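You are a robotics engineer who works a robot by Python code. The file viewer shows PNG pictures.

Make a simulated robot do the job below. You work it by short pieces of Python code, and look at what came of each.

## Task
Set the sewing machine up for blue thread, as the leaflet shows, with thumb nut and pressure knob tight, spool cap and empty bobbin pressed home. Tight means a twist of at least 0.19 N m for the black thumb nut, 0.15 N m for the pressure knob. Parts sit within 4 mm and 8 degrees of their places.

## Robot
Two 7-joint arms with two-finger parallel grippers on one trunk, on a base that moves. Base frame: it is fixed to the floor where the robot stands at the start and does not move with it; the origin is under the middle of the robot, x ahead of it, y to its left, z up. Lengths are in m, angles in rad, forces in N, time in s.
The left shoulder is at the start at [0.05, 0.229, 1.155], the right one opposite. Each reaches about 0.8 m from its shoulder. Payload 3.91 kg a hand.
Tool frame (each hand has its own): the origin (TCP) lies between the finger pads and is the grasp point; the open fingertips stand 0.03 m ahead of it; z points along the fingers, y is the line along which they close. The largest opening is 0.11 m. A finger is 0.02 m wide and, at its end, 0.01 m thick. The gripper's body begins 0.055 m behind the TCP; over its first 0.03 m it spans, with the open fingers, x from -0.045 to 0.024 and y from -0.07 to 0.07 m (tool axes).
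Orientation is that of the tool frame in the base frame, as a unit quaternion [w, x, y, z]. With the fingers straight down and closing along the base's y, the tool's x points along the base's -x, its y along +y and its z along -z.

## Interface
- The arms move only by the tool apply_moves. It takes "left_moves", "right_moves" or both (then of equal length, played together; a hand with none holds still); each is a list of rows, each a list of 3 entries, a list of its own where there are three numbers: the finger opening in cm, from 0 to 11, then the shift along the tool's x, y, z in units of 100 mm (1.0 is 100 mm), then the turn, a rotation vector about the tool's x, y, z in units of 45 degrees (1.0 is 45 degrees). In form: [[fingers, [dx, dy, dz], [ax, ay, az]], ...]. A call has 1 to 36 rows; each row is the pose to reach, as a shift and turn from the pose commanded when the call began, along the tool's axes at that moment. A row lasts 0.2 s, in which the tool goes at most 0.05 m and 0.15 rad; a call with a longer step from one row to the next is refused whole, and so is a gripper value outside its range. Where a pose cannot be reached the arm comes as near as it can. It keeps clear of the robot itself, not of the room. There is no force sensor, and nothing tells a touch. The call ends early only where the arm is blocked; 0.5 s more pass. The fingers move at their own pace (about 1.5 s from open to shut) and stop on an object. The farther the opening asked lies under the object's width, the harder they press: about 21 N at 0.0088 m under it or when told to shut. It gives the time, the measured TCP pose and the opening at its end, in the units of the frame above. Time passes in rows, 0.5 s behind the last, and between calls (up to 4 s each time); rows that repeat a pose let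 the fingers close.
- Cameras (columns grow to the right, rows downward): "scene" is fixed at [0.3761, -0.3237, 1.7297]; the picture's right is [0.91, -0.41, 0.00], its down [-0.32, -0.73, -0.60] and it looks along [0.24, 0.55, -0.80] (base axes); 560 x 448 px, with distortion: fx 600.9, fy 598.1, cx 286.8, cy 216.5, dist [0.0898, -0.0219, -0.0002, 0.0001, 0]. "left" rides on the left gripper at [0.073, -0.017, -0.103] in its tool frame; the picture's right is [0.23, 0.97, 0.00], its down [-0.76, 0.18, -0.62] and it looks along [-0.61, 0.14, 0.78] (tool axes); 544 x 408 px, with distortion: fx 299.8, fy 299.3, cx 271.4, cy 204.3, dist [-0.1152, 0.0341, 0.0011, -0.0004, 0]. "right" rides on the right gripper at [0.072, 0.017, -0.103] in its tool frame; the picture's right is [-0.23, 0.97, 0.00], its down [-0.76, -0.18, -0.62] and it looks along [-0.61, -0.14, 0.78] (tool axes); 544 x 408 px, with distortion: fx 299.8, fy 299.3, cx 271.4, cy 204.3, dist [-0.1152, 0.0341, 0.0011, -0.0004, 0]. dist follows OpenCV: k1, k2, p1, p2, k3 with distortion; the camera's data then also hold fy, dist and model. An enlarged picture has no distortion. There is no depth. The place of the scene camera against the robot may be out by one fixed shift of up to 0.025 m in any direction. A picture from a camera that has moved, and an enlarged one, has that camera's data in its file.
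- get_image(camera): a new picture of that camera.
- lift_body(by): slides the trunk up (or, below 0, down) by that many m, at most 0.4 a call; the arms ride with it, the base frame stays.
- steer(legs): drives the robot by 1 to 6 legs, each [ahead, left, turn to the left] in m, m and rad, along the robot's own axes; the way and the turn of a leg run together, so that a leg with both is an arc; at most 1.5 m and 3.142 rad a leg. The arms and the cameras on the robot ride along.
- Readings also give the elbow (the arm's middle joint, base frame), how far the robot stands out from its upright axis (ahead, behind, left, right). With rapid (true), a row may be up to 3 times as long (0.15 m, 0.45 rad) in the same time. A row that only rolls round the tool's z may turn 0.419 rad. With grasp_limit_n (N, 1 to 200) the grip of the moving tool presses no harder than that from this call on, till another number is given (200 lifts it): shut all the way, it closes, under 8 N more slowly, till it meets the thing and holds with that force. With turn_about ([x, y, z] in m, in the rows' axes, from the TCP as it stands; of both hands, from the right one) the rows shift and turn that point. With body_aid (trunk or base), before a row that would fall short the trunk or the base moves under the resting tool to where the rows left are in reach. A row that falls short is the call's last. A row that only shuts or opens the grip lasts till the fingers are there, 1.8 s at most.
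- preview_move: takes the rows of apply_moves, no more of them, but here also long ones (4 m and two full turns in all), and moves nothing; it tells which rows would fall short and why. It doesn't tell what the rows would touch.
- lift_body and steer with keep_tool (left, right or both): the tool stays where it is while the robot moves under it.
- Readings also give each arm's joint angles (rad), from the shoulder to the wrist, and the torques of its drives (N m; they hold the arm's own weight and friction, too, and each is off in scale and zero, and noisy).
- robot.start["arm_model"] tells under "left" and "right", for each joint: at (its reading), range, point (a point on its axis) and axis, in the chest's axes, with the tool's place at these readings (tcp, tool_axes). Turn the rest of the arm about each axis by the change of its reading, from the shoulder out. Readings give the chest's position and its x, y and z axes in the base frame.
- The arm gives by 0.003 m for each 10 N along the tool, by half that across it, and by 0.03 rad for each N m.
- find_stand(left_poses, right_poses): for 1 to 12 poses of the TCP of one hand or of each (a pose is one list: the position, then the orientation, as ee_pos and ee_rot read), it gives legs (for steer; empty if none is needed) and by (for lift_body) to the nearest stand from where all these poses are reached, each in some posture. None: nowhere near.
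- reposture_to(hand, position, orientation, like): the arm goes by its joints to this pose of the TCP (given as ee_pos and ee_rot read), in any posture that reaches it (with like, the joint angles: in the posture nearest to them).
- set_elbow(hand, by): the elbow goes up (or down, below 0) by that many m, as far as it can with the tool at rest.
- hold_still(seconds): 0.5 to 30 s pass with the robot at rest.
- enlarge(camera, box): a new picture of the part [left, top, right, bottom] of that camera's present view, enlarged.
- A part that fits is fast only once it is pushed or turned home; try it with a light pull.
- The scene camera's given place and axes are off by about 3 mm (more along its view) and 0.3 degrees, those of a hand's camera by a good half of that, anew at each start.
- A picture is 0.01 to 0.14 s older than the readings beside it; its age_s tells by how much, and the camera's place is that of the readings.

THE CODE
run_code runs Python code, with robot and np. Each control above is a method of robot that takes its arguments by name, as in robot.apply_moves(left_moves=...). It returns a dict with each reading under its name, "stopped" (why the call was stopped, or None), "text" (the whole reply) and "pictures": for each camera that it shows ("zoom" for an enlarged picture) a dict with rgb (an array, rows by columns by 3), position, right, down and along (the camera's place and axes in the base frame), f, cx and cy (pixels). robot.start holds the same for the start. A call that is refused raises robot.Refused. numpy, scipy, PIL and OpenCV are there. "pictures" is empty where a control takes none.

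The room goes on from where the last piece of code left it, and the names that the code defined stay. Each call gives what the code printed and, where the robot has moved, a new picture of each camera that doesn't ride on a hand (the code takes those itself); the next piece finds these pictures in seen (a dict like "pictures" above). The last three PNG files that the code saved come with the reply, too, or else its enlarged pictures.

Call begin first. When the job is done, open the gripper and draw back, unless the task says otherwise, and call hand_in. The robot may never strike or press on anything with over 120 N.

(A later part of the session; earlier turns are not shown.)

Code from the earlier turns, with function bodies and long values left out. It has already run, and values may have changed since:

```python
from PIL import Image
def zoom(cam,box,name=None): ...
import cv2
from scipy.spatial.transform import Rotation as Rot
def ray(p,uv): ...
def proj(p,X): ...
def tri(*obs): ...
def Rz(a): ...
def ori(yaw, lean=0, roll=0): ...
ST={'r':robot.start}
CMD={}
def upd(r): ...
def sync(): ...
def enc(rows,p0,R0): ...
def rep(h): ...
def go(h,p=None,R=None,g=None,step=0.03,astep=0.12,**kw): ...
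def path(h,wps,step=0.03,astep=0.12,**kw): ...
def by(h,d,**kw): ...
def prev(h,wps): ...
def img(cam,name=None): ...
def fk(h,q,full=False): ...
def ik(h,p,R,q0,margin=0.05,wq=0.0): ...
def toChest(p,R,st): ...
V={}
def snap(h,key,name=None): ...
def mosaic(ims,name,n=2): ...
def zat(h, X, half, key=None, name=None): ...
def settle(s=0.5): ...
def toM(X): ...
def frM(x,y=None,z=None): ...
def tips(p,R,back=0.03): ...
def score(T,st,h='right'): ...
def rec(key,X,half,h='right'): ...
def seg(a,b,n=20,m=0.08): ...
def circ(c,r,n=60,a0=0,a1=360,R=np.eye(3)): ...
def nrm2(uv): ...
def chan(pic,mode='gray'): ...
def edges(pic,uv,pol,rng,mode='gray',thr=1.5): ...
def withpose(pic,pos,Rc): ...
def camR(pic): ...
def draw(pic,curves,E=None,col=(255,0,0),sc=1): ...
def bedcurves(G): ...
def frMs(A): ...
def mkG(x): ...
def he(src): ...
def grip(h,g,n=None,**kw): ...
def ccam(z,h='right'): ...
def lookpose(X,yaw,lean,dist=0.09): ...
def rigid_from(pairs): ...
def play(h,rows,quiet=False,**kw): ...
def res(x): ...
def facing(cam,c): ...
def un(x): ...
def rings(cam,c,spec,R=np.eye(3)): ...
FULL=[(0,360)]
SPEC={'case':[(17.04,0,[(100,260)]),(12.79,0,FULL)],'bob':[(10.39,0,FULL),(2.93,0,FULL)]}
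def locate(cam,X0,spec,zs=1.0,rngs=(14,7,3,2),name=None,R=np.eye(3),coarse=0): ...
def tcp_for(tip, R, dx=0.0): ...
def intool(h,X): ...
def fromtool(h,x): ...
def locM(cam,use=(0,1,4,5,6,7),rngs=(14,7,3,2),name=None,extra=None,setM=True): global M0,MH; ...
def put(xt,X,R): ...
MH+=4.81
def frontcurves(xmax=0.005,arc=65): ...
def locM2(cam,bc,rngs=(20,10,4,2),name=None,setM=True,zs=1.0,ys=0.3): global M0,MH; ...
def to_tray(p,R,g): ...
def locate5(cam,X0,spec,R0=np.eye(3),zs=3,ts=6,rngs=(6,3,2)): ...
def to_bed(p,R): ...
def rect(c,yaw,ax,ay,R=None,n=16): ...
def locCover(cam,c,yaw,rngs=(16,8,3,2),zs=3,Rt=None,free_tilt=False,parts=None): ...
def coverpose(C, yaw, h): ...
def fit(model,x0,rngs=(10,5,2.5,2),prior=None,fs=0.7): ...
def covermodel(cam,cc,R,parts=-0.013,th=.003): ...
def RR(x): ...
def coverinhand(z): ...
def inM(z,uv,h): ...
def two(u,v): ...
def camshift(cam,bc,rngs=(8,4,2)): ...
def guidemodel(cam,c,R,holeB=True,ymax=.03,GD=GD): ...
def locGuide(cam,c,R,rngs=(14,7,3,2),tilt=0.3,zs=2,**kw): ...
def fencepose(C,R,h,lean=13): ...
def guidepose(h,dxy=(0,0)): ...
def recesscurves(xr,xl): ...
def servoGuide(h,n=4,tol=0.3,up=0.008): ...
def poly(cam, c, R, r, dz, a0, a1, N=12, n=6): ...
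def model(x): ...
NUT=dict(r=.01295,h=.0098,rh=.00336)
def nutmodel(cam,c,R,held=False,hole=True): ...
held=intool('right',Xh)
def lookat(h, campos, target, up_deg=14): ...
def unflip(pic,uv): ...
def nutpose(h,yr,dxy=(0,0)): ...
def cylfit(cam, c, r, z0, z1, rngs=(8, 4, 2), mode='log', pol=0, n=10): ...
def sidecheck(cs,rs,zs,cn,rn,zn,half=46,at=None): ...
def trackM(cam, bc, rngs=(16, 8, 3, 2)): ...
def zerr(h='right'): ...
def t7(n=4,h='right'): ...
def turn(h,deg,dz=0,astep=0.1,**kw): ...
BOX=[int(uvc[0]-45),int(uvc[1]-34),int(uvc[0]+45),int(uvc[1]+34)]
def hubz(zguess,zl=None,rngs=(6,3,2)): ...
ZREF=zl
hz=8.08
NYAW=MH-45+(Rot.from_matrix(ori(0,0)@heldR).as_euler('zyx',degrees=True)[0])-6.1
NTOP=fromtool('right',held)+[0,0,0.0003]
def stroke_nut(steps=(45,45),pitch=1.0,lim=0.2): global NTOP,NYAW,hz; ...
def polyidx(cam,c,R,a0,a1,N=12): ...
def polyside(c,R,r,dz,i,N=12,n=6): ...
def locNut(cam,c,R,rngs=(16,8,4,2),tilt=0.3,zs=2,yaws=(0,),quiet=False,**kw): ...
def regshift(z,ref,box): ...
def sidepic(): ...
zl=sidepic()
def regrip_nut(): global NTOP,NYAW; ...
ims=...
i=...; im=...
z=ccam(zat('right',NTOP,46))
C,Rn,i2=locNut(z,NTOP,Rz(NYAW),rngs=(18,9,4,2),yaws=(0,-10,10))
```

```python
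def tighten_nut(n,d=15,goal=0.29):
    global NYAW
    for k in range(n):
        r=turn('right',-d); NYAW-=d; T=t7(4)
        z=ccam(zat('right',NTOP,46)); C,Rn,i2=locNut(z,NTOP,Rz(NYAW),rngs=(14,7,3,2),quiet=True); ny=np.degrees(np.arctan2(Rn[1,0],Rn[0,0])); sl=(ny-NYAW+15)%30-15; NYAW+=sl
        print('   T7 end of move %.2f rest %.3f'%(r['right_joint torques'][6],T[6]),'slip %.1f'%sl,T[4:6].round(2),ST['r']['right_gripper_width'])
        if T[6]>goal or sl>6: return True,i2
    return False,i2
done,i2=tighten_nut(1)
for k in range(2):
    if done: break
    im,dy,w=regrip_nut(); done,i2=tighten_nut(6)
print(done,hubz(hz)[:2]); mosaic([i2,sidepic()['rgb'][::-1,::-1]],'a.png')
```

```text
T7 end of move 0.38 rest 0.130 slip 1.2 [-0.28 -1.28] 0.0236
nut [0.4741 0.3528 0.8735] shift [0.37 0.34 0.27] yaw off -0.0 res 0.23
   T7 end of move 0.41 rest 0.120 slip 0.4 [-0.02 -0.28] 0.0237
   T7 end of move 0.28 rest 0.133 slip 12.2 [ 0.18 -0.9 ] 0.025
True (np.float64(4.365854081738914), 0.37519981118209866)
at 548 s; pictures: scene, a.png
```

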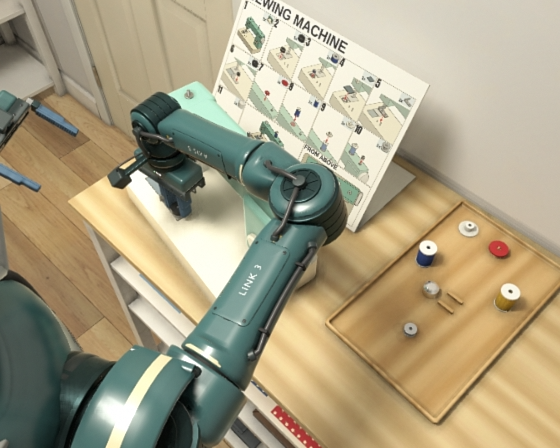

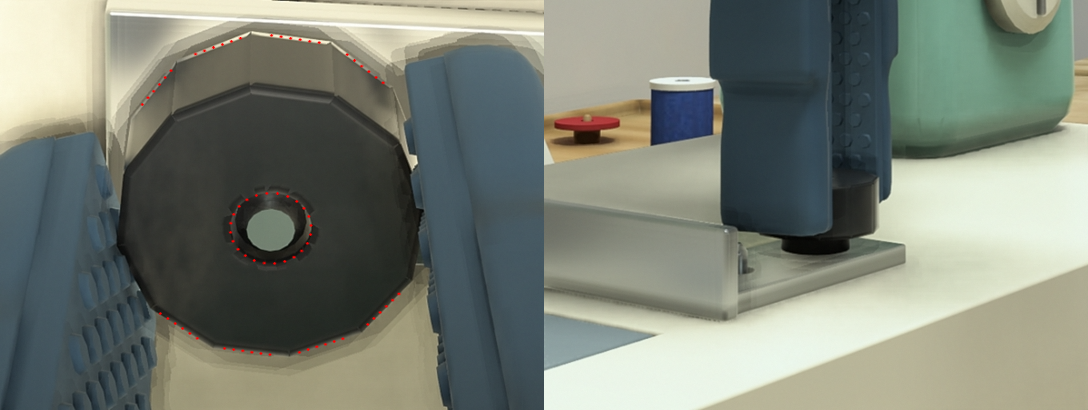

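```python
grip('right',3.15)
print('free:',[turn('right',-10)['right_joint torques'][6] for k in range(5)])
im,dy,w=regrip_nut(); print(dy,w)
for k in range(3):
    r=turn('right',-5); NYAW-=5
    z=ccam(zat('right',NTOP,46)); C,Rn,i2=locNut(z,NTOP,Rz(NYAW),rngs=(14,7,3,2),quiet=True,yaws=(0,5)); ny=np.degrees(np.arctan2(Rn[1,0],Rn[0,0])); sl=(ny-NYAW+15)%30-15; NYAW+=sl
    print('T7 end of move %.2f'%r['right_joint torques'][6],'slip %.1f'%sl,r['right_gripper_width'],[t7(1)[6] for i in range(3)])
Image.fromarray(i2).save('a.png')
```

```text
free: [0.01, 0.02, 0.01, 0.06, 0.05]
nut [0.4739 0.3522 0.8728] shift [-0.21 -0.54 -0.59] yaw off 1.9 res 0.18
9.410295271380221 0.0248
T7 end of move 0.05 slip 4.6 0.0242 [np.float64(0.11), np.float64(0.01), np.float64(-0.05)]
T7 end of move 0.03 slip 5.5 0.0238 [np.float64(-0.04), np.float64(-0.05), np.float64(0.01)]
T7 end of move 0.31 slip 3.9 0.0235 [np.float64(0.2), np.float64(0.13), np.float64(0.15)]
at 563 s; pictures: scene, a.png
```

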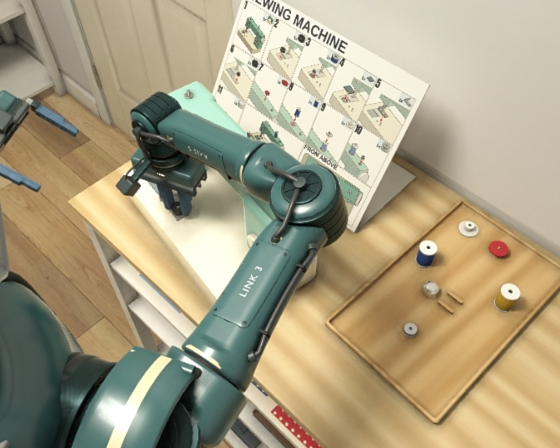

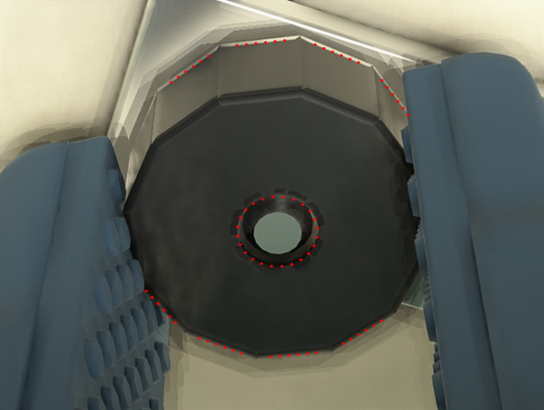

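```python
r=turn('right',-4); NYAW-=4
z=ccam(zat('right',NTOP,46)); C,Rn,i2=locNut(z,NTOP,Rz(NYAW),rngs=(14,7,3,2),quiet=True,yaws=(0,5)); ny=np.degrees(np.arctan2(Rn[1,0],Rn[0,0])); print('T7',r['right_joint torques'][6],'slip',(ny-NYAW+15)%30-15,r['right_gripper_width'])
grip('right',3.3); settle()
by('right',[0,0,0.025],step=0.006,quiet=True)
go('right',frM(-.055,-.06,.085),ori(MH,8),g=9,step=0.01); settle()
z=ccam(zat('right',frM(-.005,-.04,0),120)); locM2(z,recesscurves(.022,-.01),rngs=(20,10,4,2))
mosaic([z,sidepic()['rgb'][::-1,::-1]],'a.png')
```

```text
T7 0.42 slip 2.330070801329441 0.0232
right t=567.0 pos [0.4289 0.3637 0.9406] err mm [ 0.2 -1.6  0.1] rot err deg [ 0.28 -0.04 -0.33] w 0.0899 elbow [0.5551, 0.1057, 1.1783]
machine shift mm,deg [0.29 0.36 0.06 0.15] -> [0.4692 0.4364 0.8556] 13.04 res 0.07
at 568 s; pictures: scene, a.png
```

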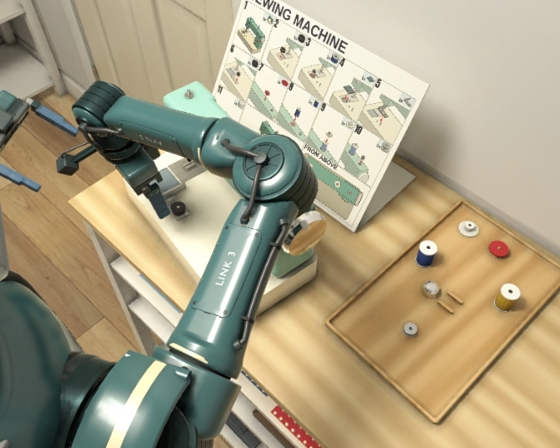

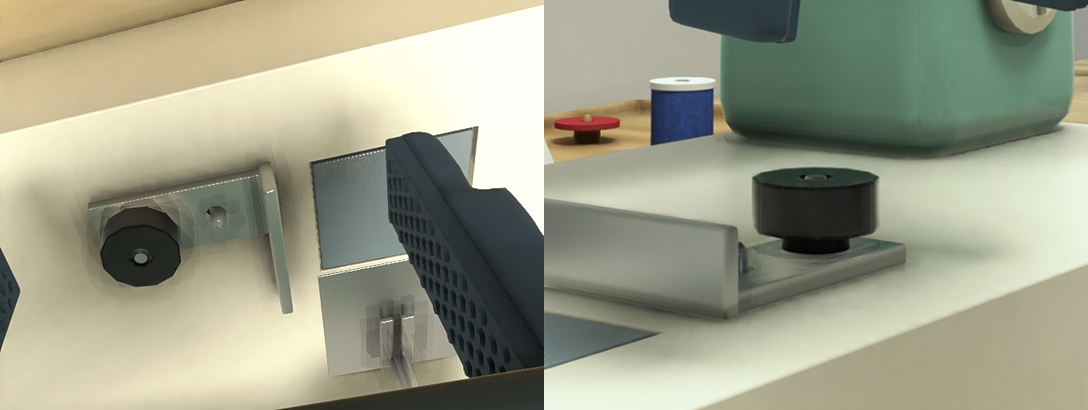

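```python
p,R=CMD['left']
path('left',[(p+[-.03,.02,.05],R),([0.18,0.53,1.12],ori(0,25)),([0.08,0.50,1.17],ori(40,5))],step=0.025)
path('right',[(frM(-.06,-.06,.20),ori(15,13)),([0.47,0.27,1.15],ori(20,13)),([0.56,0.15,1.17],ori(20,13))],step=0.025)
r=upd(robot.steer(legs=[[-0.033,-0.090,0.0],[0,0,np.radians(12)]])); settle(); sync(); print(ST['r']['text'])
```

```text
left t=571.8 pos [0.0779 0.5011 1.1697] err mm [-2.1  1.1 -0.3] rot err deg [-0.06 -0.14  0.02] w 0.11 elbow [-0.1904, 0.4145, 1.2215]
right t=575.8 pos [0.5593 0.1511 1.1688] err mm [-0.7  1.1 -1.2] rot err deg [ 0.08 -0.17 -0.05] w 0.0899 elbow [0.594, -0.1394, 1.2565]
clock: 578.7
left_ee_pos: [0.0255, 0.393, 1.169]
left_ee_rot: [0.041, -0.433, 0.9, 0.018]
left_gripper_width: 0.11
left_joint angles: [0.11, 1.99, 0.567, 1.885, 2.204, -1.934, 0.447]
left_joint torques: [4.68, 9.53, 4.44, -2.9, -0.03, 0.03, 0.03]
left_elbow: [-0.2196, 0.2532, 1.2181]
right_ee_pos: [0.5675, 0.1453, 1.1711]
right_ee_rot: [0.108, -0.271, 0.956, 0.032]
right_gripper_width: 0.0899
right_joint angles: [2.45, 0.813, -1.733, 1.84, -1.086, 1.854, -1.663]
right_joint torques: [7.88, -3.92, 4.97, -4.11, -0.28, -0.29, 0.02]
right_elbow: [0.6609, -0.1303, 1.2567]
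trunk travel left (down, up): [-0.302, 0.201]
robot x, y, heading: [0.1814, -0.061, 1.003]
stands out: [0.419, 0.295, 0.579, 0.506]
chest position: [0.182, -0.0607, 1.0821]
chest axes: [[0.5338, 0.8456, 0.0], [-0.8456, 0.5338, 0.0], [0.0, 0.0, 1.0]]
at 579 s; pictures: scene
```

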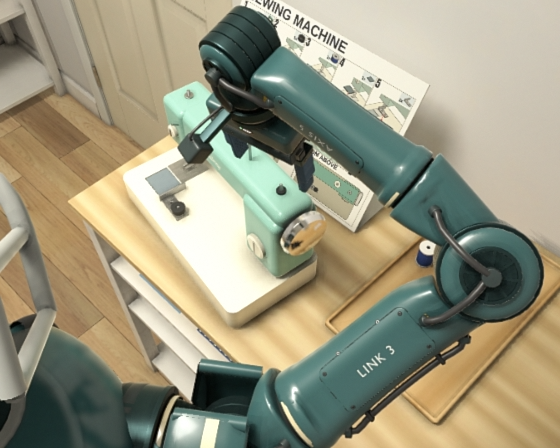

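```python
SP=np.array([.079,-.181,.224]); WD=np.array([.079,-.260,.18])
Xs=frM(.079,-.22,.19)
for k,(yw,ln,d) in {'s1':(MH+40,15,.105),'s2':(MH,5,.105),'s3':(MH,38,.11)}.items():
    p,R=lookpose(Xs,yw,ln,d); go('right',p,R,g=11,step=0.015,quiet=True); settle(); rep('right'); rec(k,frM(SP)-[0,0,.025],65); rec(k+'b',frM(WD)-[0,0,.005],46); rec(k+'w',Xs,200)
mosaic([V[k+s] for k in('s1','s2','s3') for s in('','b')],'a.png'); mosaic([V[k+'w'] for k in('s1','s2','s3')],'b.png')
```

```text
right t=580.6 pos [0.5731 0.2105 1.1426] err mm [ 0.6  1.6 -1.3] rot err deg [ 0.09 -0.24 -0.08] w 0.11 elbow [0.6637, -0.0889, 1.2375]
right t=582.6 pos [0.5756 0.2351 1.1483] err mm [ 0.3 -0.  -0.8] rot err deg [-0.12  0.14 -0.17] w 0.11 elbow [0.6388, -0.0489, 1.2624]
right t=584.6 pos [0.52   0.2211 1.1246] err mm [-0.7 -1.4 -0.3] rot err deg [-0.13  0.06 -0.33] w 0.11 elbow [0.5947, -0.0377, 1.2999]
at 585 s; pictures: scene, a.png, b.png
```

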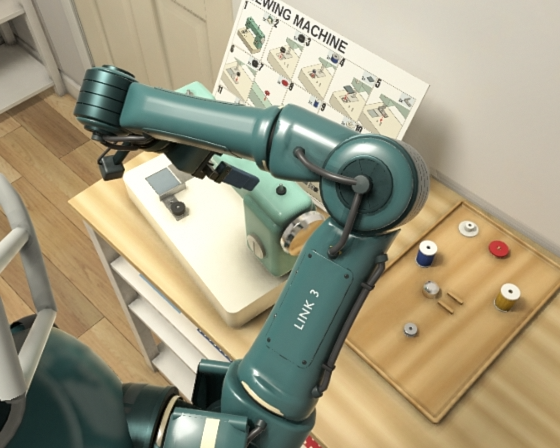

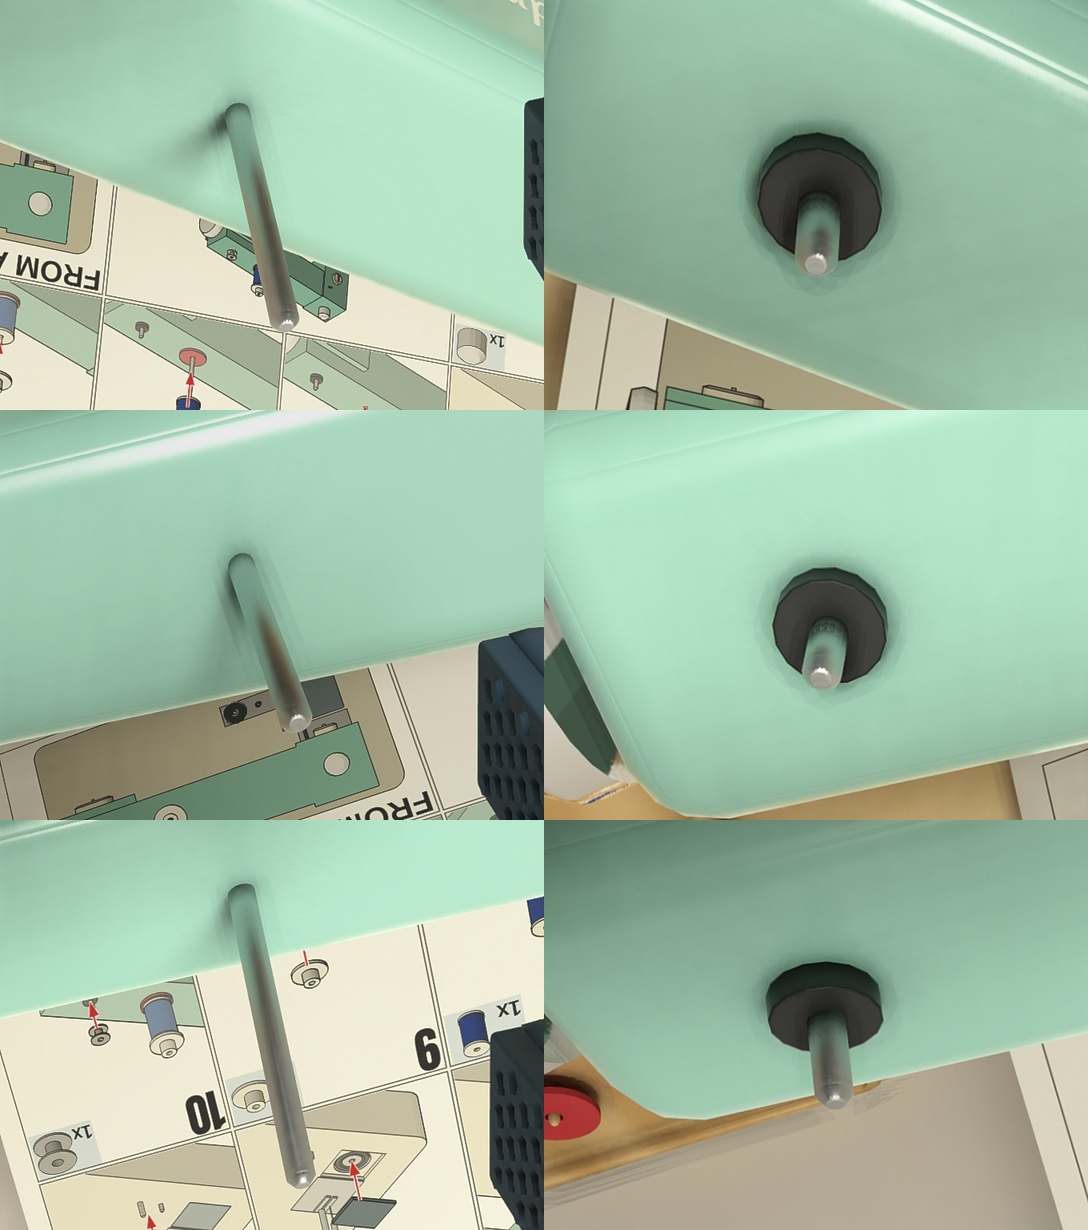

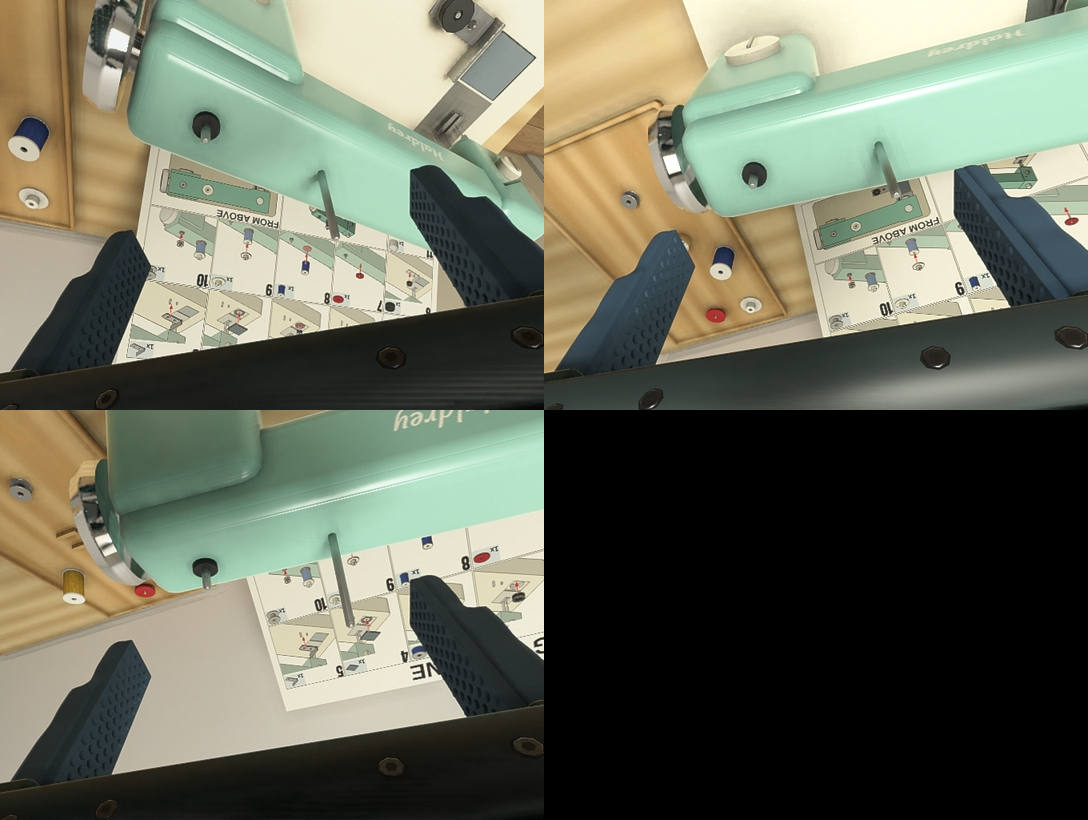

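```python
sa=[ccam(V[k]) for k in('s1','s2','s3')]; sb=[ccam(V[k+'b']) for k in('s1','s2','s3')]
TP={}
for n,cs,o in[('pintop',sa,[(288,325),(297,313),(303,362)]),('pinbase',sa,[(237,113),(241,155),(241,70)]),('wtop',sb,[(272,265),(277,268),(290,281)]),('wdisc',sb,[(276,205),(286,223),(282,199)])]:
    X,e=tri(*zip(cs,o)); TP[n]=X; print(n,X,(toM(X)*1000).round(1),(e*1000).round(1))
def size(c,px,X): return px/c['f']*((X-c['position'])@c['along'])*1000
print('pin dia',size(sa[2],29,TP['pintop']),size(sa[2],26,TP['pinbase']),'spindle',size(sb[2],40,TP['wtop']),'disc',size(sb[2],115,TP['wdisc']))
for cp in[(-.13,.08,.235),(-.17,.04,.235),(-.10,.10,.25)]:
    p,R=lookat('left',frM(cp),frM(.079,-.2,.215),up_deg=13); print(cp,p,toM(p),R[:,2]); prev('left',[([0.14,0.45,1.17],ori(10,25)),(p,R)])
```

```text
pintop [0.5876 0.2776 1.081 ] [  79.5 -181.4  225.4] [1.  0.4 0.7]
pinbase [0.5879 0.2776 1.0213] [  79.7 -181.5  165.7] [1.1 0.4 0.8]
wtop [0.6056 0.1998 1.0382] [  79.5 -261.3  182.6] [1.  0.4 0.8]
wdisc [0.6056 0.1998 1.0254] [  79.4 -261.3  169.8] [1.4 0.4 1. ]
pin dia 5.053904785747853 4.852917051985087 spindle 5.461276140038609 disc 15.909652206820297
(-0.13, 0.08, 0.235) [0.4202 0.4027 1.1065] [-0.0554 -0.0218  0.2509] [ 0.6691 -0.5654 -0.4824]
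left hand would fall short: row 2 (row 2: joint 1, 2, 5 at its end (1 is at the shoulder); short by 0.005 m and 0.017 rad; another posture of the arm reaches the last pose; with body_aid the robot looks for a place from which the rows are in reach)
(-0.17, 0.04, 0.235) [0.4023 0.3713 1.1064] [-0.0799 -0.0483  0.2509] [ 0.7515 -0.4494 -0.4829]
every row is in reach
(-0.1, 0.1, 0.25) [0.4363 0.4191 1.1161] [-0.036  -0.0094  0.2605] [ 0.5924 -0.6159 -0.5194]
left hand would fall short: row 2 (row 2: joint 1, 2 at its end (1 is at the shoulder); short by 0.032 m and 0.14 rad; another posture of the arm reaches the last pose; with body_aid the robot looks for a place from which the rows are in reach)
at 585 s; pictures: scene
```

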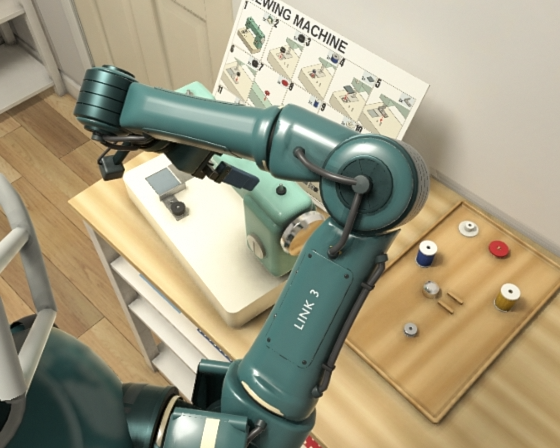

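```python
Xf=np.array([0.958,0.105,0.815])
p,R=lookpose(Xf,20,22,0.10)
wps=[([0.56,0.17,1.16],ori(25,20)),([0.68,0.07,1.14],ori(25,15)),([0.82,0.05,1.0],ori(20,20)),(p,R)]; prev('right',wps)
path('right',wps,step=0.025); settle(); print(ST['r']['right_joint angles'])
def recs(k):
    rec(k+'f',[.975,.0755,.815],46); rec(k+'c',[.942,.139,.815],46)
recs('f1')
p,R=lookpose(Xf,20,40,0.09); go('right',p,R,step=0.015); settle(); recs('f2')
p,R=lookpose(Xf+[-.005,0,0],-5,15,0.11); prev('right',[(p,R)]); go('right',p,R,step=0.015); settle(); recs('f3')
mosaic([V[k+s] for k in('f1','f2','f3') for s in'fc'],'a.png')
p,R=lookat('left',frM(-.22,.06,.235),frM(.079,-.21,.215),up_deg=13); wps=[([0.14,0.45,1.17],ori(10,25)),(p,R)]; prev('left',wps); path('left',wps,step=0.02); settle()
Image.fromarray(img('left')['rgb'][::-1,::-1]).save('b.png')
```

```text
every row is in reach
right t=590.0 pos [0.9116 0.0869 0.9016] err mm [-0.7 -1.5 -1.6] rot err deg [-0.09  0.23 -0.43] w 0.11 elbow [0.7066, -0.1971, 1.1179]
[1.981, 1.236, -2.135, 1.422, -1.707, 1.166, -2.258]
right t=591.6 pos [0.8964 0.081  0.8741] err mm [ 1.4 -1.1 -2.1] rot err deg [ 0.    0.   -0.15] w 0.11 elbow [0.6975, -0.2383, 1.1001]
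every row is in reach
right t=593.9 pos [0.9132 0.1065 0.9182] err mm [ 0.1 -2.   0.1] rot err deg [ 0.11  0.16 -0.19] w 0.11 elbow [0.7088, -0.1456, 1.1321]
every row is in reach
near joint limit 5 [-1.002  2.246  1.182  1.742  2.806 -0.867 -1.304]
left t=598.7 pos [0.35   0.3846 1.1066] err mm [-1.1  1.5 -0.9] rot err deg [-0.12  0.05 -0.15] w 0.11 elbow [-0.0805, 0.3808, 1.1887]
at 599 s; pictures: scene, a.png, b.png
```

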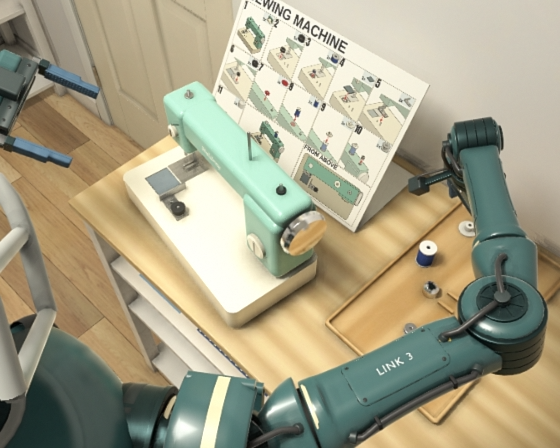

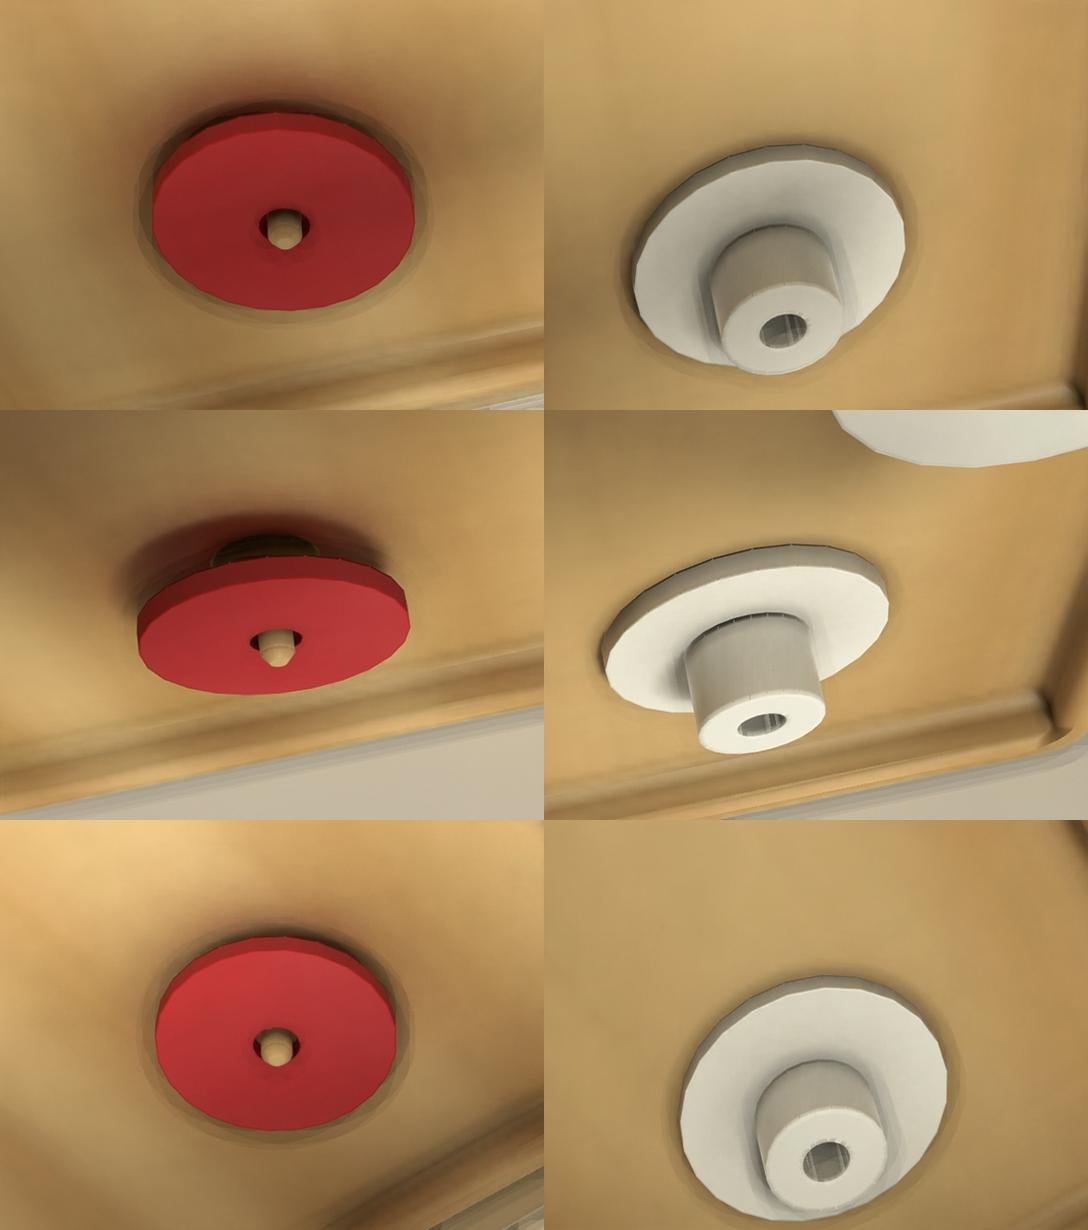

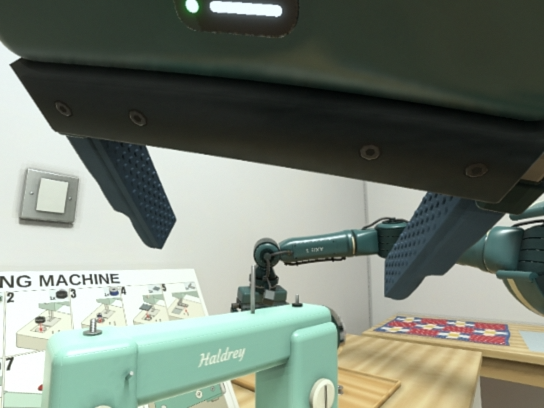

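```python
def multifit(cams,X0,specf,g0,rngs=(10,5,3,2)):
    n=len(g0)
    for c in cams: chan(c);chan(c,'rg');chan(c,'rb')
    def cs(x): return [withpose(c,c['position']+x[3+n+3*j:6+n+3*j]/1000,camR(c)) for j,c in enumerate(cams)]
    def model(x): return [k for c in cs(x) for k in rings(c,X0+x[:3]/1000,specf(x[3:3+n]))]
    x,E,m=fit(model,np.r_[0,0,0,g0,np.zeros(3*len(cams))],rngs=rngs,prior=lambda x:x[3+n:]/.7*3)
    X=X0+x[:3]/1000; print(X,x[3:3+n].round(2),x[3+n:].round(1),'res %.2f'%m)
    return X,x[3:3+n],[draw(c,[k[1] for k in rings(c,X,specf(x[3:3+n]))]) for c in cs(x)]
fc=[ccam(V[k+'f']) for k in('f1','f2','f3')]; cc_=[ccam(V[k+'c']) for k in('f1','f2','f3')]
Xf,e=tri(*zip(fc,[(284,226),(276,229),(276,225)])); print(Xf,e*1000,size(fc[0],262,Xf),size(fc[0],51,Xf))
Xk,e=tri(*zip(cc_,[(239,331),(218,314),(282,341)])); print(Xk,e*1000,size(cc_[0],123,Xk),size(cc_[0],47,Xk))
feltspec=lambda g:[(g[0],0,[(95,265)],'rg'),(g[0],-g[1],[(-70,70)],'rg'),(g[2],0,[(-100,100)])]
Xf,gf,i1=multifit(fc,Xf,feltspec,[16,3,3.2])
capspec=lambda g:[(g[0],0,[(100,260)]),(g[1],0,FULL),(g[2],-g[3],[(90,130),(230,270)],'rb'),(g[2],-g[3]-g[4],[(-70,70)],'rb'),(g[0],-g[3],[(-60,60)])]
Xk,gk_,i2=multifit(cc_,Xk,capspec,[7,2.8,16,9,3])
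mosaic([i for p in zip(i1,i2) for i in p],'a.png')
```

```text
[0.9742 0.0759 0.8173] [0.8498 0.1893 0.7291] 33.652702097953195 6.550716820593943
[0.9553 0.1373 0.8205] [0.7063 0.1552 0.6015] 15.711386692427162 6.003538004423387
[0.9743 0.0759 0.8172] [16.77  3.01  3.25] [-0.  -0.  -1.  -0.   0.1  0.   0.1 -0.   1.1] res 0.22
[0.956  0.1374 0.8201] [ 7.89  3.03 17.8  10.9   0.11] [-0.1  0.  -0.6  0.  -0.   0.   0.   0.   1.4] res 0.11
at 599 s; pictures: a.png
```

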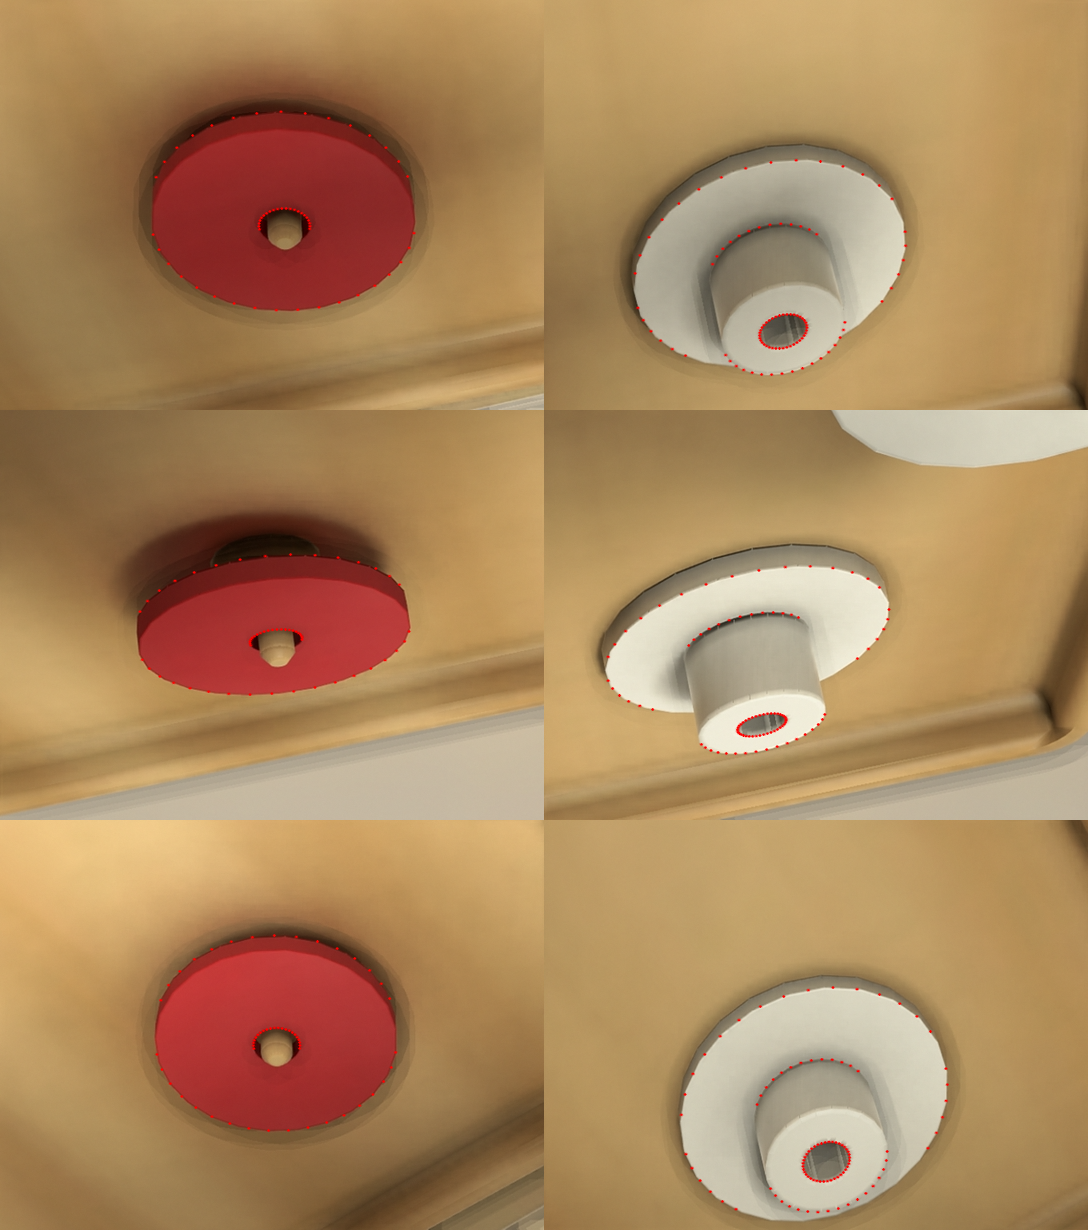

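```python
SPEC['felt']=feltspec([16.9,3.03,3.27]); SPEC['feltheld']=[(16.9,0,[(130,230)],'rg'),(16.9,-3.03,[(-55,55)],'rg'),(3.27,0,FULL)]
Rg=ori(20,14); Xf=Xf+[0.001,0,-.001]
gp=lambda X,h:tcp_for(X+[0,0,h],Rg,0.0)
prev('right',[(gp(Xf,.03),Rg),(gp(Xf,-.004),Rg)])
go('right',gp(Xf,.04),Rg,g=4.6,step=0.012,quiet=True); grip('right',4.6)
go('right',gp(Xf,.015),Rg,step=0.008); settle()
z=ccam(zat('right',Xf,50)); Xf,i0=locate(z,Xf,SPEC['felt'],rngs=(24,12,5,2))
go('right',gp(Xf,-.0042),Rg,step=0.005); settle()
z=ccam(zat('right',Xf,55)); Xf2,i1=locate(z,Xf,SPEC['felt'],rngs=(16,8,4,2)); print(intool('right',Xf2)*1000)
mosaic([i0,i1],'a.png')
```

```text
every row is in reach
right t=602.5 pos [0.9691 0.0718 0.8597] err mm [ 0.6 -1.6 -0.6] rot err deg [-0.08 -0.12 -0.29] w 0.0455 elbow [0.7106, -0.1473, 1.1003]
located [0.9746 0.0757 0.8151] shift mm [-0.69 -0.16 -1.11] res px 0.32
right t=604.3 pos [0.9674 0.0713 0.8392] err mm [-0.4 -1.9 -0.8] rot err deg [-0.08 -0.12 -0.29] w 0.0455 elbow [0.7113, -0.1496, 1.09]
located [0.9759 0.0761 0.8149] shift mm [ 1.24  0.41 -0.15] res px 0.27
[-2.2468 -0.0421 26.3818]
at 605 s; pictures: scene, a.png
```

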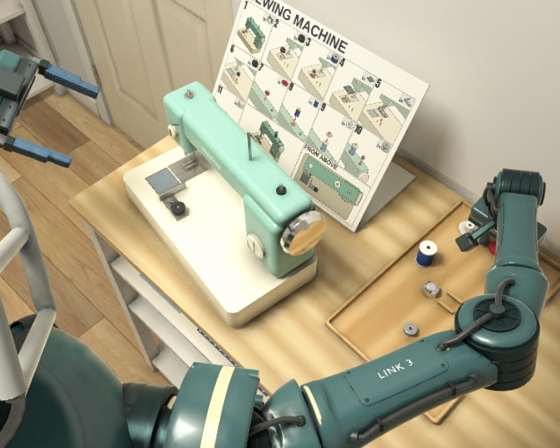

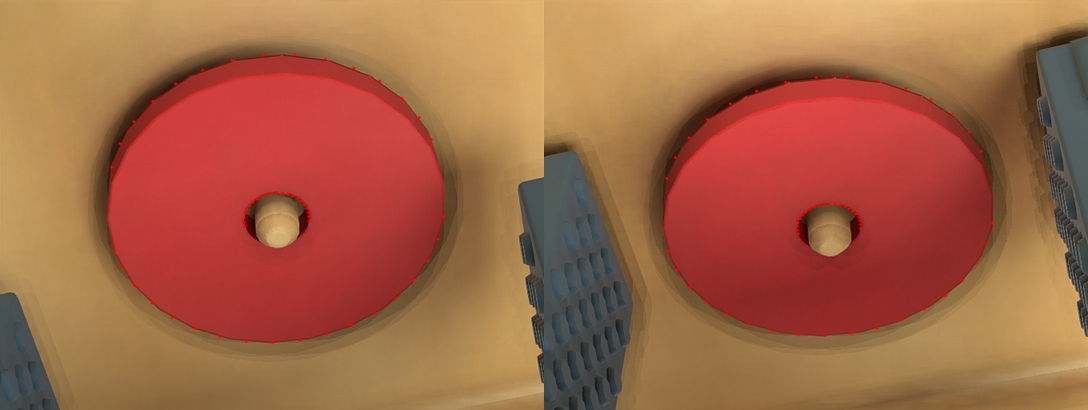

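```python
by('right',Rz(20)@np.array([.001,0,-.0005]),quiet=True)
print(grip('right',0)); settle()
by('right',[0,0,0.008],step=0.002,quiet=True); by('right',[0,0,0.022],step=0.006); settle()
z=ccam(zat('right',Xf2+[0,0,.03],50)); Xh,Rh,i1=locate5(z,Xf2+[0,0,.03],SPEC['feltheld'],rngs=(16,8,4,2),zs=2)
held=intool('right',Xh); heldR=CMD['right'][1].T@Rh; print(held*1000)
Image.fromarray(i1).save('a.png')
```

```text
0.0328
right t=608.8 pos [0.9677 0.0733 0.8691] err mm [-1.  -0.3 -0.4] rot err deg [-0.06 -0.23 -0.29] w 0.0333 elbow [0.71, -0.1489, 1.1004]
located [0.9756 0.0758 0.8453] shift mm [-0.3  -0.25  0.34] tilt deg (about M x,y) [0.5 0.3] res px 0.21
[-1.1249 -0.1739 25.2355]
at 609 s; pictures: scene, a.png
```

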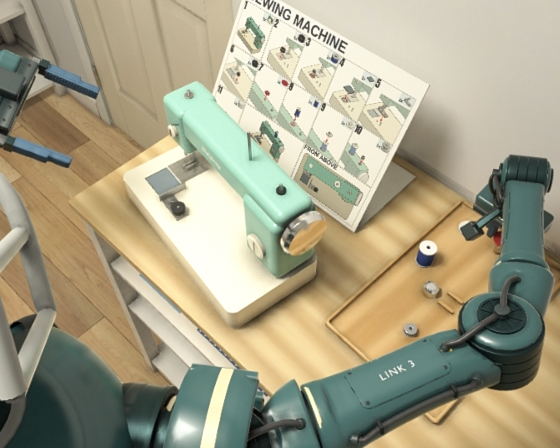

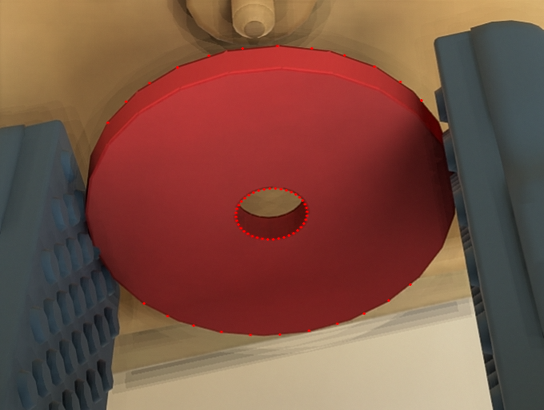

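```python
PINW=TP['pintop'].copy()
def to_top(p,R):
    p0,R0=CMD['right']
    wps=[([p0[0]-.01,p0[1]-.005,0.93],R0),([min(p0[0]-.02,.80),0.04,1.03],ori(25,14)),([0.68,0.07,max(1.16,p[2]+.01)],ori(35,14)),(p+[0.0,-.04,0.02],R),(p+[0,0,.012],R),(p,R)]
    prev('right',wps); path('right',wps,step=0.02,quiet=True); settle(); rep('right')
RT=ori(MH+45,14)
to_top(put(held,PINW+[0,0,.012],RT),RT)
zr=ccam(zat('right',PINW-[0,0,.02],60)); a,ra,s,c1=cylfit(zr,PINW,.0025,-.05,-.022,rngs=(16,8,3,2)); print(a,ra,s)
C=fromtool('right',held)
off,sl,i1=sidecheck(PINW,.0025,(-.025,-.004),C,.0169,(-.0025,-.0005),at=PINW)
mosaic([draw(zr,c1),i1],'a.png')
```

```text
every row is in reach
right t=618.1 pos [0.5825 0.2731 1.1161] err mm [-1.2  1.5 -1.1] rot err deg [-0.1  -0.21 -0.5 ] w 0.0333 elbow [0.6576, -0.0428, 1.2287]
-0.9853626094424756 2.5309895650118044 [-0.7535  0.6575  0.    ]
side: fixed r 0.00 (shift -0.43), part r 15.02, part offset 0.41 along [0.63 0.78]
at 618 s; pictures: scene, a.png
```

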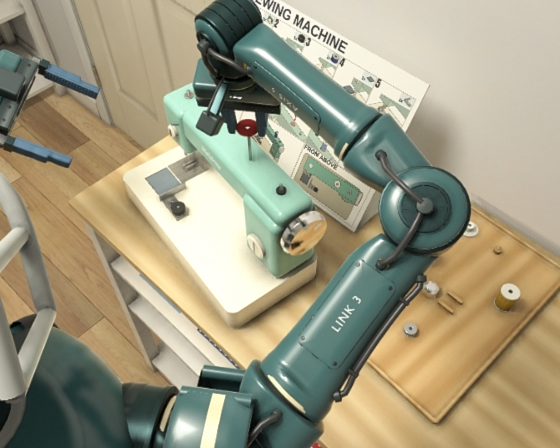

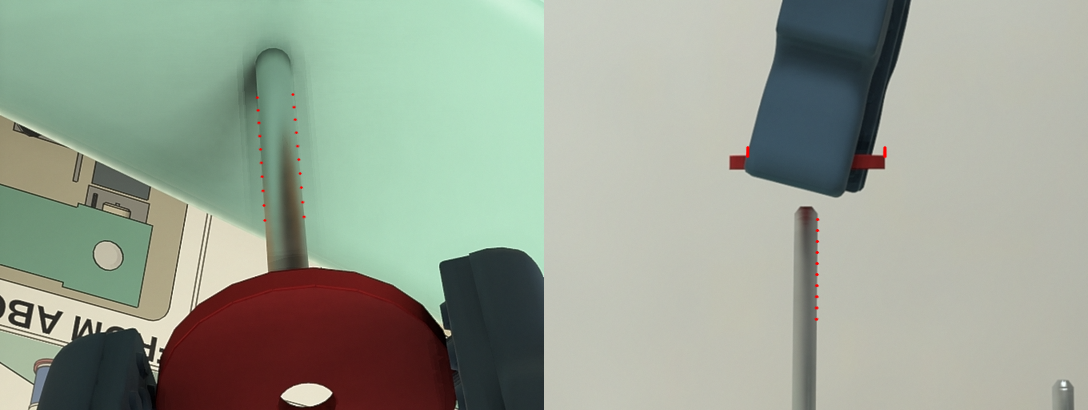

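```python
def cylfit(cam,c,r,z0,z1,rngs=(8,4,2),mode='log',pol=0,n=10,rs=.5):
    d=np.array(c)-cam['position']; d[2]=0; d/=np.linalg.norm(d); s=np.cross([0,0,1.],d); s*=np.sign(s@cam['right'])
    def curve(x,k): return seg(c+s*(x[0]+k*x[1])/1000+[0,0,z0],c+s*(x[0]+k*x[1])/1000+[0,0,z1],n,0)
    sg=np.sign(nrm2(proj(cam,curve([0,r*1000],1)))[0,0])   # +1 if the normal points to the picture's right
    def model(x): return [(cam,curve(x,k),pol*k*sg,mode) for k in(-1,1)]   # pol=+1: value rises outward
    x,E,m=fit(model,[0,r*1000],rngs=rngs,prior=lambda x:np.array([(x[1]-r*1000)/rs]))
    return x[0],x[1],s,[k[1] for k in model(x)]
LOFF=np.zeros(3)
zl=zat('left',PINW,46); o,d=ray(zl,unflip(zl,(261.5,206))); LOFF=PINW-(o+d*((PINW-o)@d)); print(LOFF*1000)
LPOSE=(zl['position']+LOFF,camR(zl))
def sidecam(at,half=46):
    z=zat('left',at,half); return withpose(z,*LPOSE)
def sidecheck(cs,rs,zs,cn,rn,zn,at=None,modeN='log',polN=1,half=46):
    zl=sidecam(cs if at is None else at,half)
    a,ra,s,c1=cylfit(zl,cs,rs,*zs,rngs=(14,6,3,2),pol=1); b,rb,s,c2=cylfit(zl,cn+s*a/1000,rn,*zn,rngs=(12,6,3,2),mode=modeN,pol=polN)
    off=b+(cn-cs)@s*1000
    print('   side: fixed r %.2f (shift %.2f), part r %.2f, part offset %.2f'%(ra,a,rb,off))
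    return off,s,draw(zl,c1+c2,col=(0,0,255))[::-1,::-1]
def measure_pin(part,pinz=(-.05,-.024),sidez=(-.025,-.004)):
    C=fromtool('right',held)
    zr=ccam(zat('right',PINW-[0,0,.02],60)); a,ra,sr,c1=cylfit(zr,PINW,.0025,*pinz,rngs=(14,7,3,2),pol=1,rs=.2)
    offR=(C-PINW)@sr*1000-a; print('   right: pin r %.2f offset %.2f'%(ra,offR))
    offL,sl,i1=sidecheck(PINW,.0025,sidez,C,*part[:2],at=PINW+[0,0,.005],modeN=part[2],polN=part[3])
    e=np.linalg.solve(np.array([sr[:2],sl[:2]]),[offR,offL]); return e,[draw(zr,c1),i1]
def servo_pin(h,part,R,tol=.3,n=6,gain=1.0,**kw):
    # h: height of the part's reference point above the pin top
    for it in range(n):
        e,ims=measure_pin(part,**kw); print('offset from pin',e.round(2))
        if np.linalg.norm(e)<tol and abs(fromtool('right',held)[2]-PINW[2]-h)<1e-4: break
        if np.linalg.norm(e)>5: print('implausible'); break
        p=CMD['right'][0].copy(); p[:2]-=e/1000*(gain if it else 1); p[2]=put(held,PINW+[0,0,h],R)[2]
        go('right',p,R,step=0.003,quiet=True); settle()
    return e,ims
FELT=(.0169,(-.0024,-.0006),'rg',-1)
e,ims=servo_pin(.006,FELT,RT,gain=.7); mosaic(ims,'a.png')
```

```text
[-0.8816 -1.9436  1.1995]
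   right: pin r 2.53 offset 1.00
   side: fixed r 2.52 (shift 0.01), part r 16.86, part offset -0.17
offset from pin [-1.05  0.31]
   right: pin r 2.52 offset -0.24
   side: fixed r 2.51 (shift -0.01), part r 16.87, part offset -0.55
offset from pin [-0.15 -0.54]
   right: pin r 2.50 offset -0.14
   side: fixed r 2.50 (shift -0.02), part r 16.86, part offset -0.57
offset from pin [-0.25 -0.51]
   right: pin r 2.14 offset 0.61
   side: fixed r 2.50 (shift -0.01), part r 16.88, part offset 0.47
offset from pin [-0.25  0.64]
   right: pin r 2.52 offset 0.14
   side: fixed r 2.50 (shift -0.02), part r 16.89, part offset 0.47
offset from pin [0.18 0.43]
   right: pin r 2.52 offset 0.05
   side: fixed r 2.51 (shift -0.03), part r 16.91, part offset 0.23
offset from pin [0.11 0.2 ]
at 623 s; pictures: scene, a.png
```

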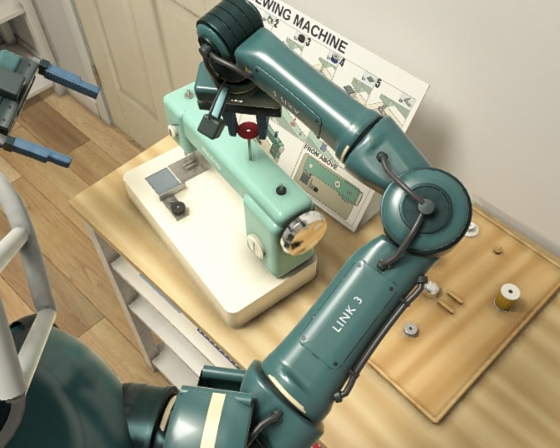

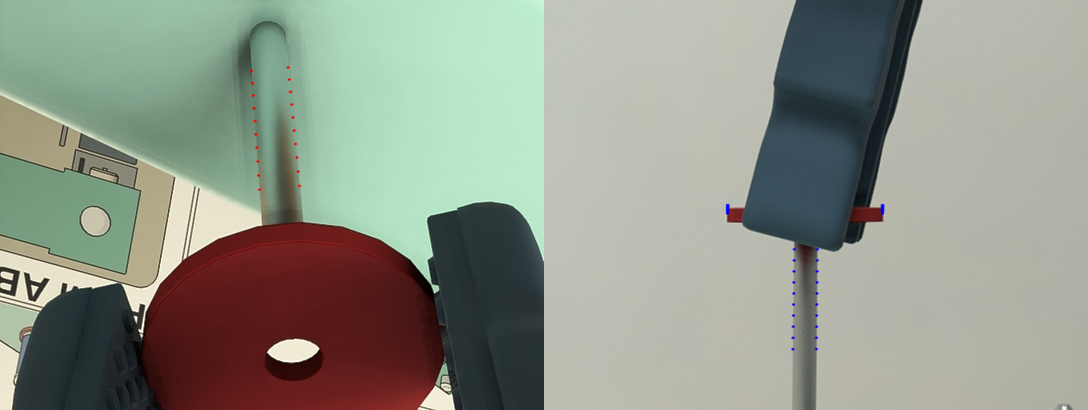

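```python
by('right',[0,0,-0.011],step=0.002); settle()
z=ccam(zat('right',fromtool('right',held),50)); Xh,Rh,i1=locate5(z,fromtool('right',held),SPEC['feltheld'][:2],rngs=(8,4,2),zs=2)
mosaic([i1,sidecam(PINW)['rgb'][::-1,::-1]],'a.png')
```

```text
right t=624.3 pos [0.5846 0.2709 1.0995] err mm [-0.5 -0.4 -0.7] rot err deg [-0.26 -0.17 -0.5 ] w 0.0333 elbow [0.6606, -0.0426, 1.2238]
located [0.5894 0.2777 1.0754] shift mm [ 0.4   0.39 -0.59] tilt deg (about M x,y) [0.5 0.6] res px 0.29
at 625 s; pictures: scene, a.png
```

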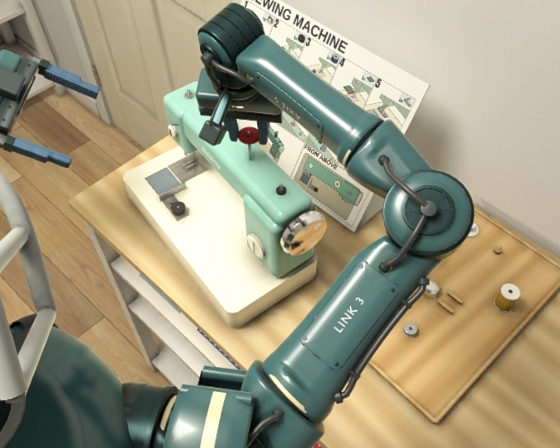

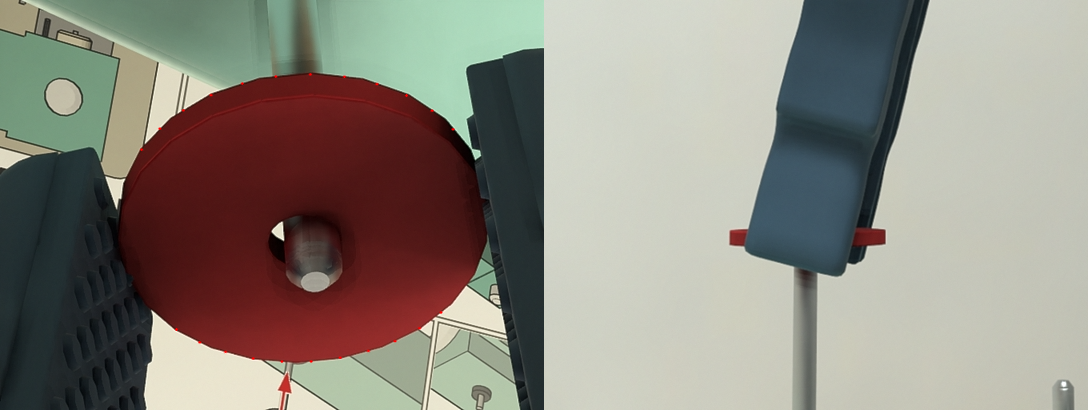

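```python
ims=[]
by('right',RT[:,1]*0.0005+[0,0,-0.001],quiet=True)
for h in(-.02,-.036,-.0505):
    p=CMD['right'][0].copy(); p[2]=put(held,PINW+[0,0,h],RT)[2]; go('right',p,RT,step=0.004,quiet=True); settle(); rep('right')
    z=ccam(zat('right',fromtool('right',held),50)); Xh,Rh,i1=locate5(z,fromtool('right',held),SPEC['feltheld'][:2],rngs=(8,4,2),zs=2); ims.append(i1)
    if abs(Xh[2]-fromtool('right',held)[2])>0.0025: print('slipping'); break
ims.append(sidecam(PINW-[0,0,.04])['rgb'][::-1,::-1]); mosaic(ims,'a.png')
```

```text
right t=627.1 pos [0.5851 0.2717 1.0839] err mm [ 0.5  0.1 -1.3] rot err deg [-0.16 -0.13 -0.34] w 0.0333 elbow [0.6637, -0.0447, 1.2174]
located [0.589  0.278  1.0604] shift mm [ 0.39  0.4  -0.59] tilt deg (about M x,y) [0.5 0.5] res px 0.27
right t=628.7 pos [0.5843 0.272  1.0677] err mm [-0.3  0.4 -1.5] rot err deg [-0.11 -0.23 -0.34] w 0.0333 elbow [0.6641, -0.0439, 1.2124]
located [0.5888 0.2778 1.0447] shift mm [ 0.2   0.19 -0.31] tilt deg (about M x,y) [0.4 0.5] res px 0.27
right t=630.4 pos [0.5837 0.2718 1.0537] err mm [-0.9  0.2 -1. ] rot err deg [-0.16 -0.13 -0.34] w 0.0333 elbow [0.6701, -0.0424, 1.2097]
located [0.5886 0.2775 1.0305] shift mm [-0.01 -0.03 -0.01] tilt deg (about M x,y) [0.2 0.6] res px 0.28
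at 630 s; pictures: scene, a.png
```

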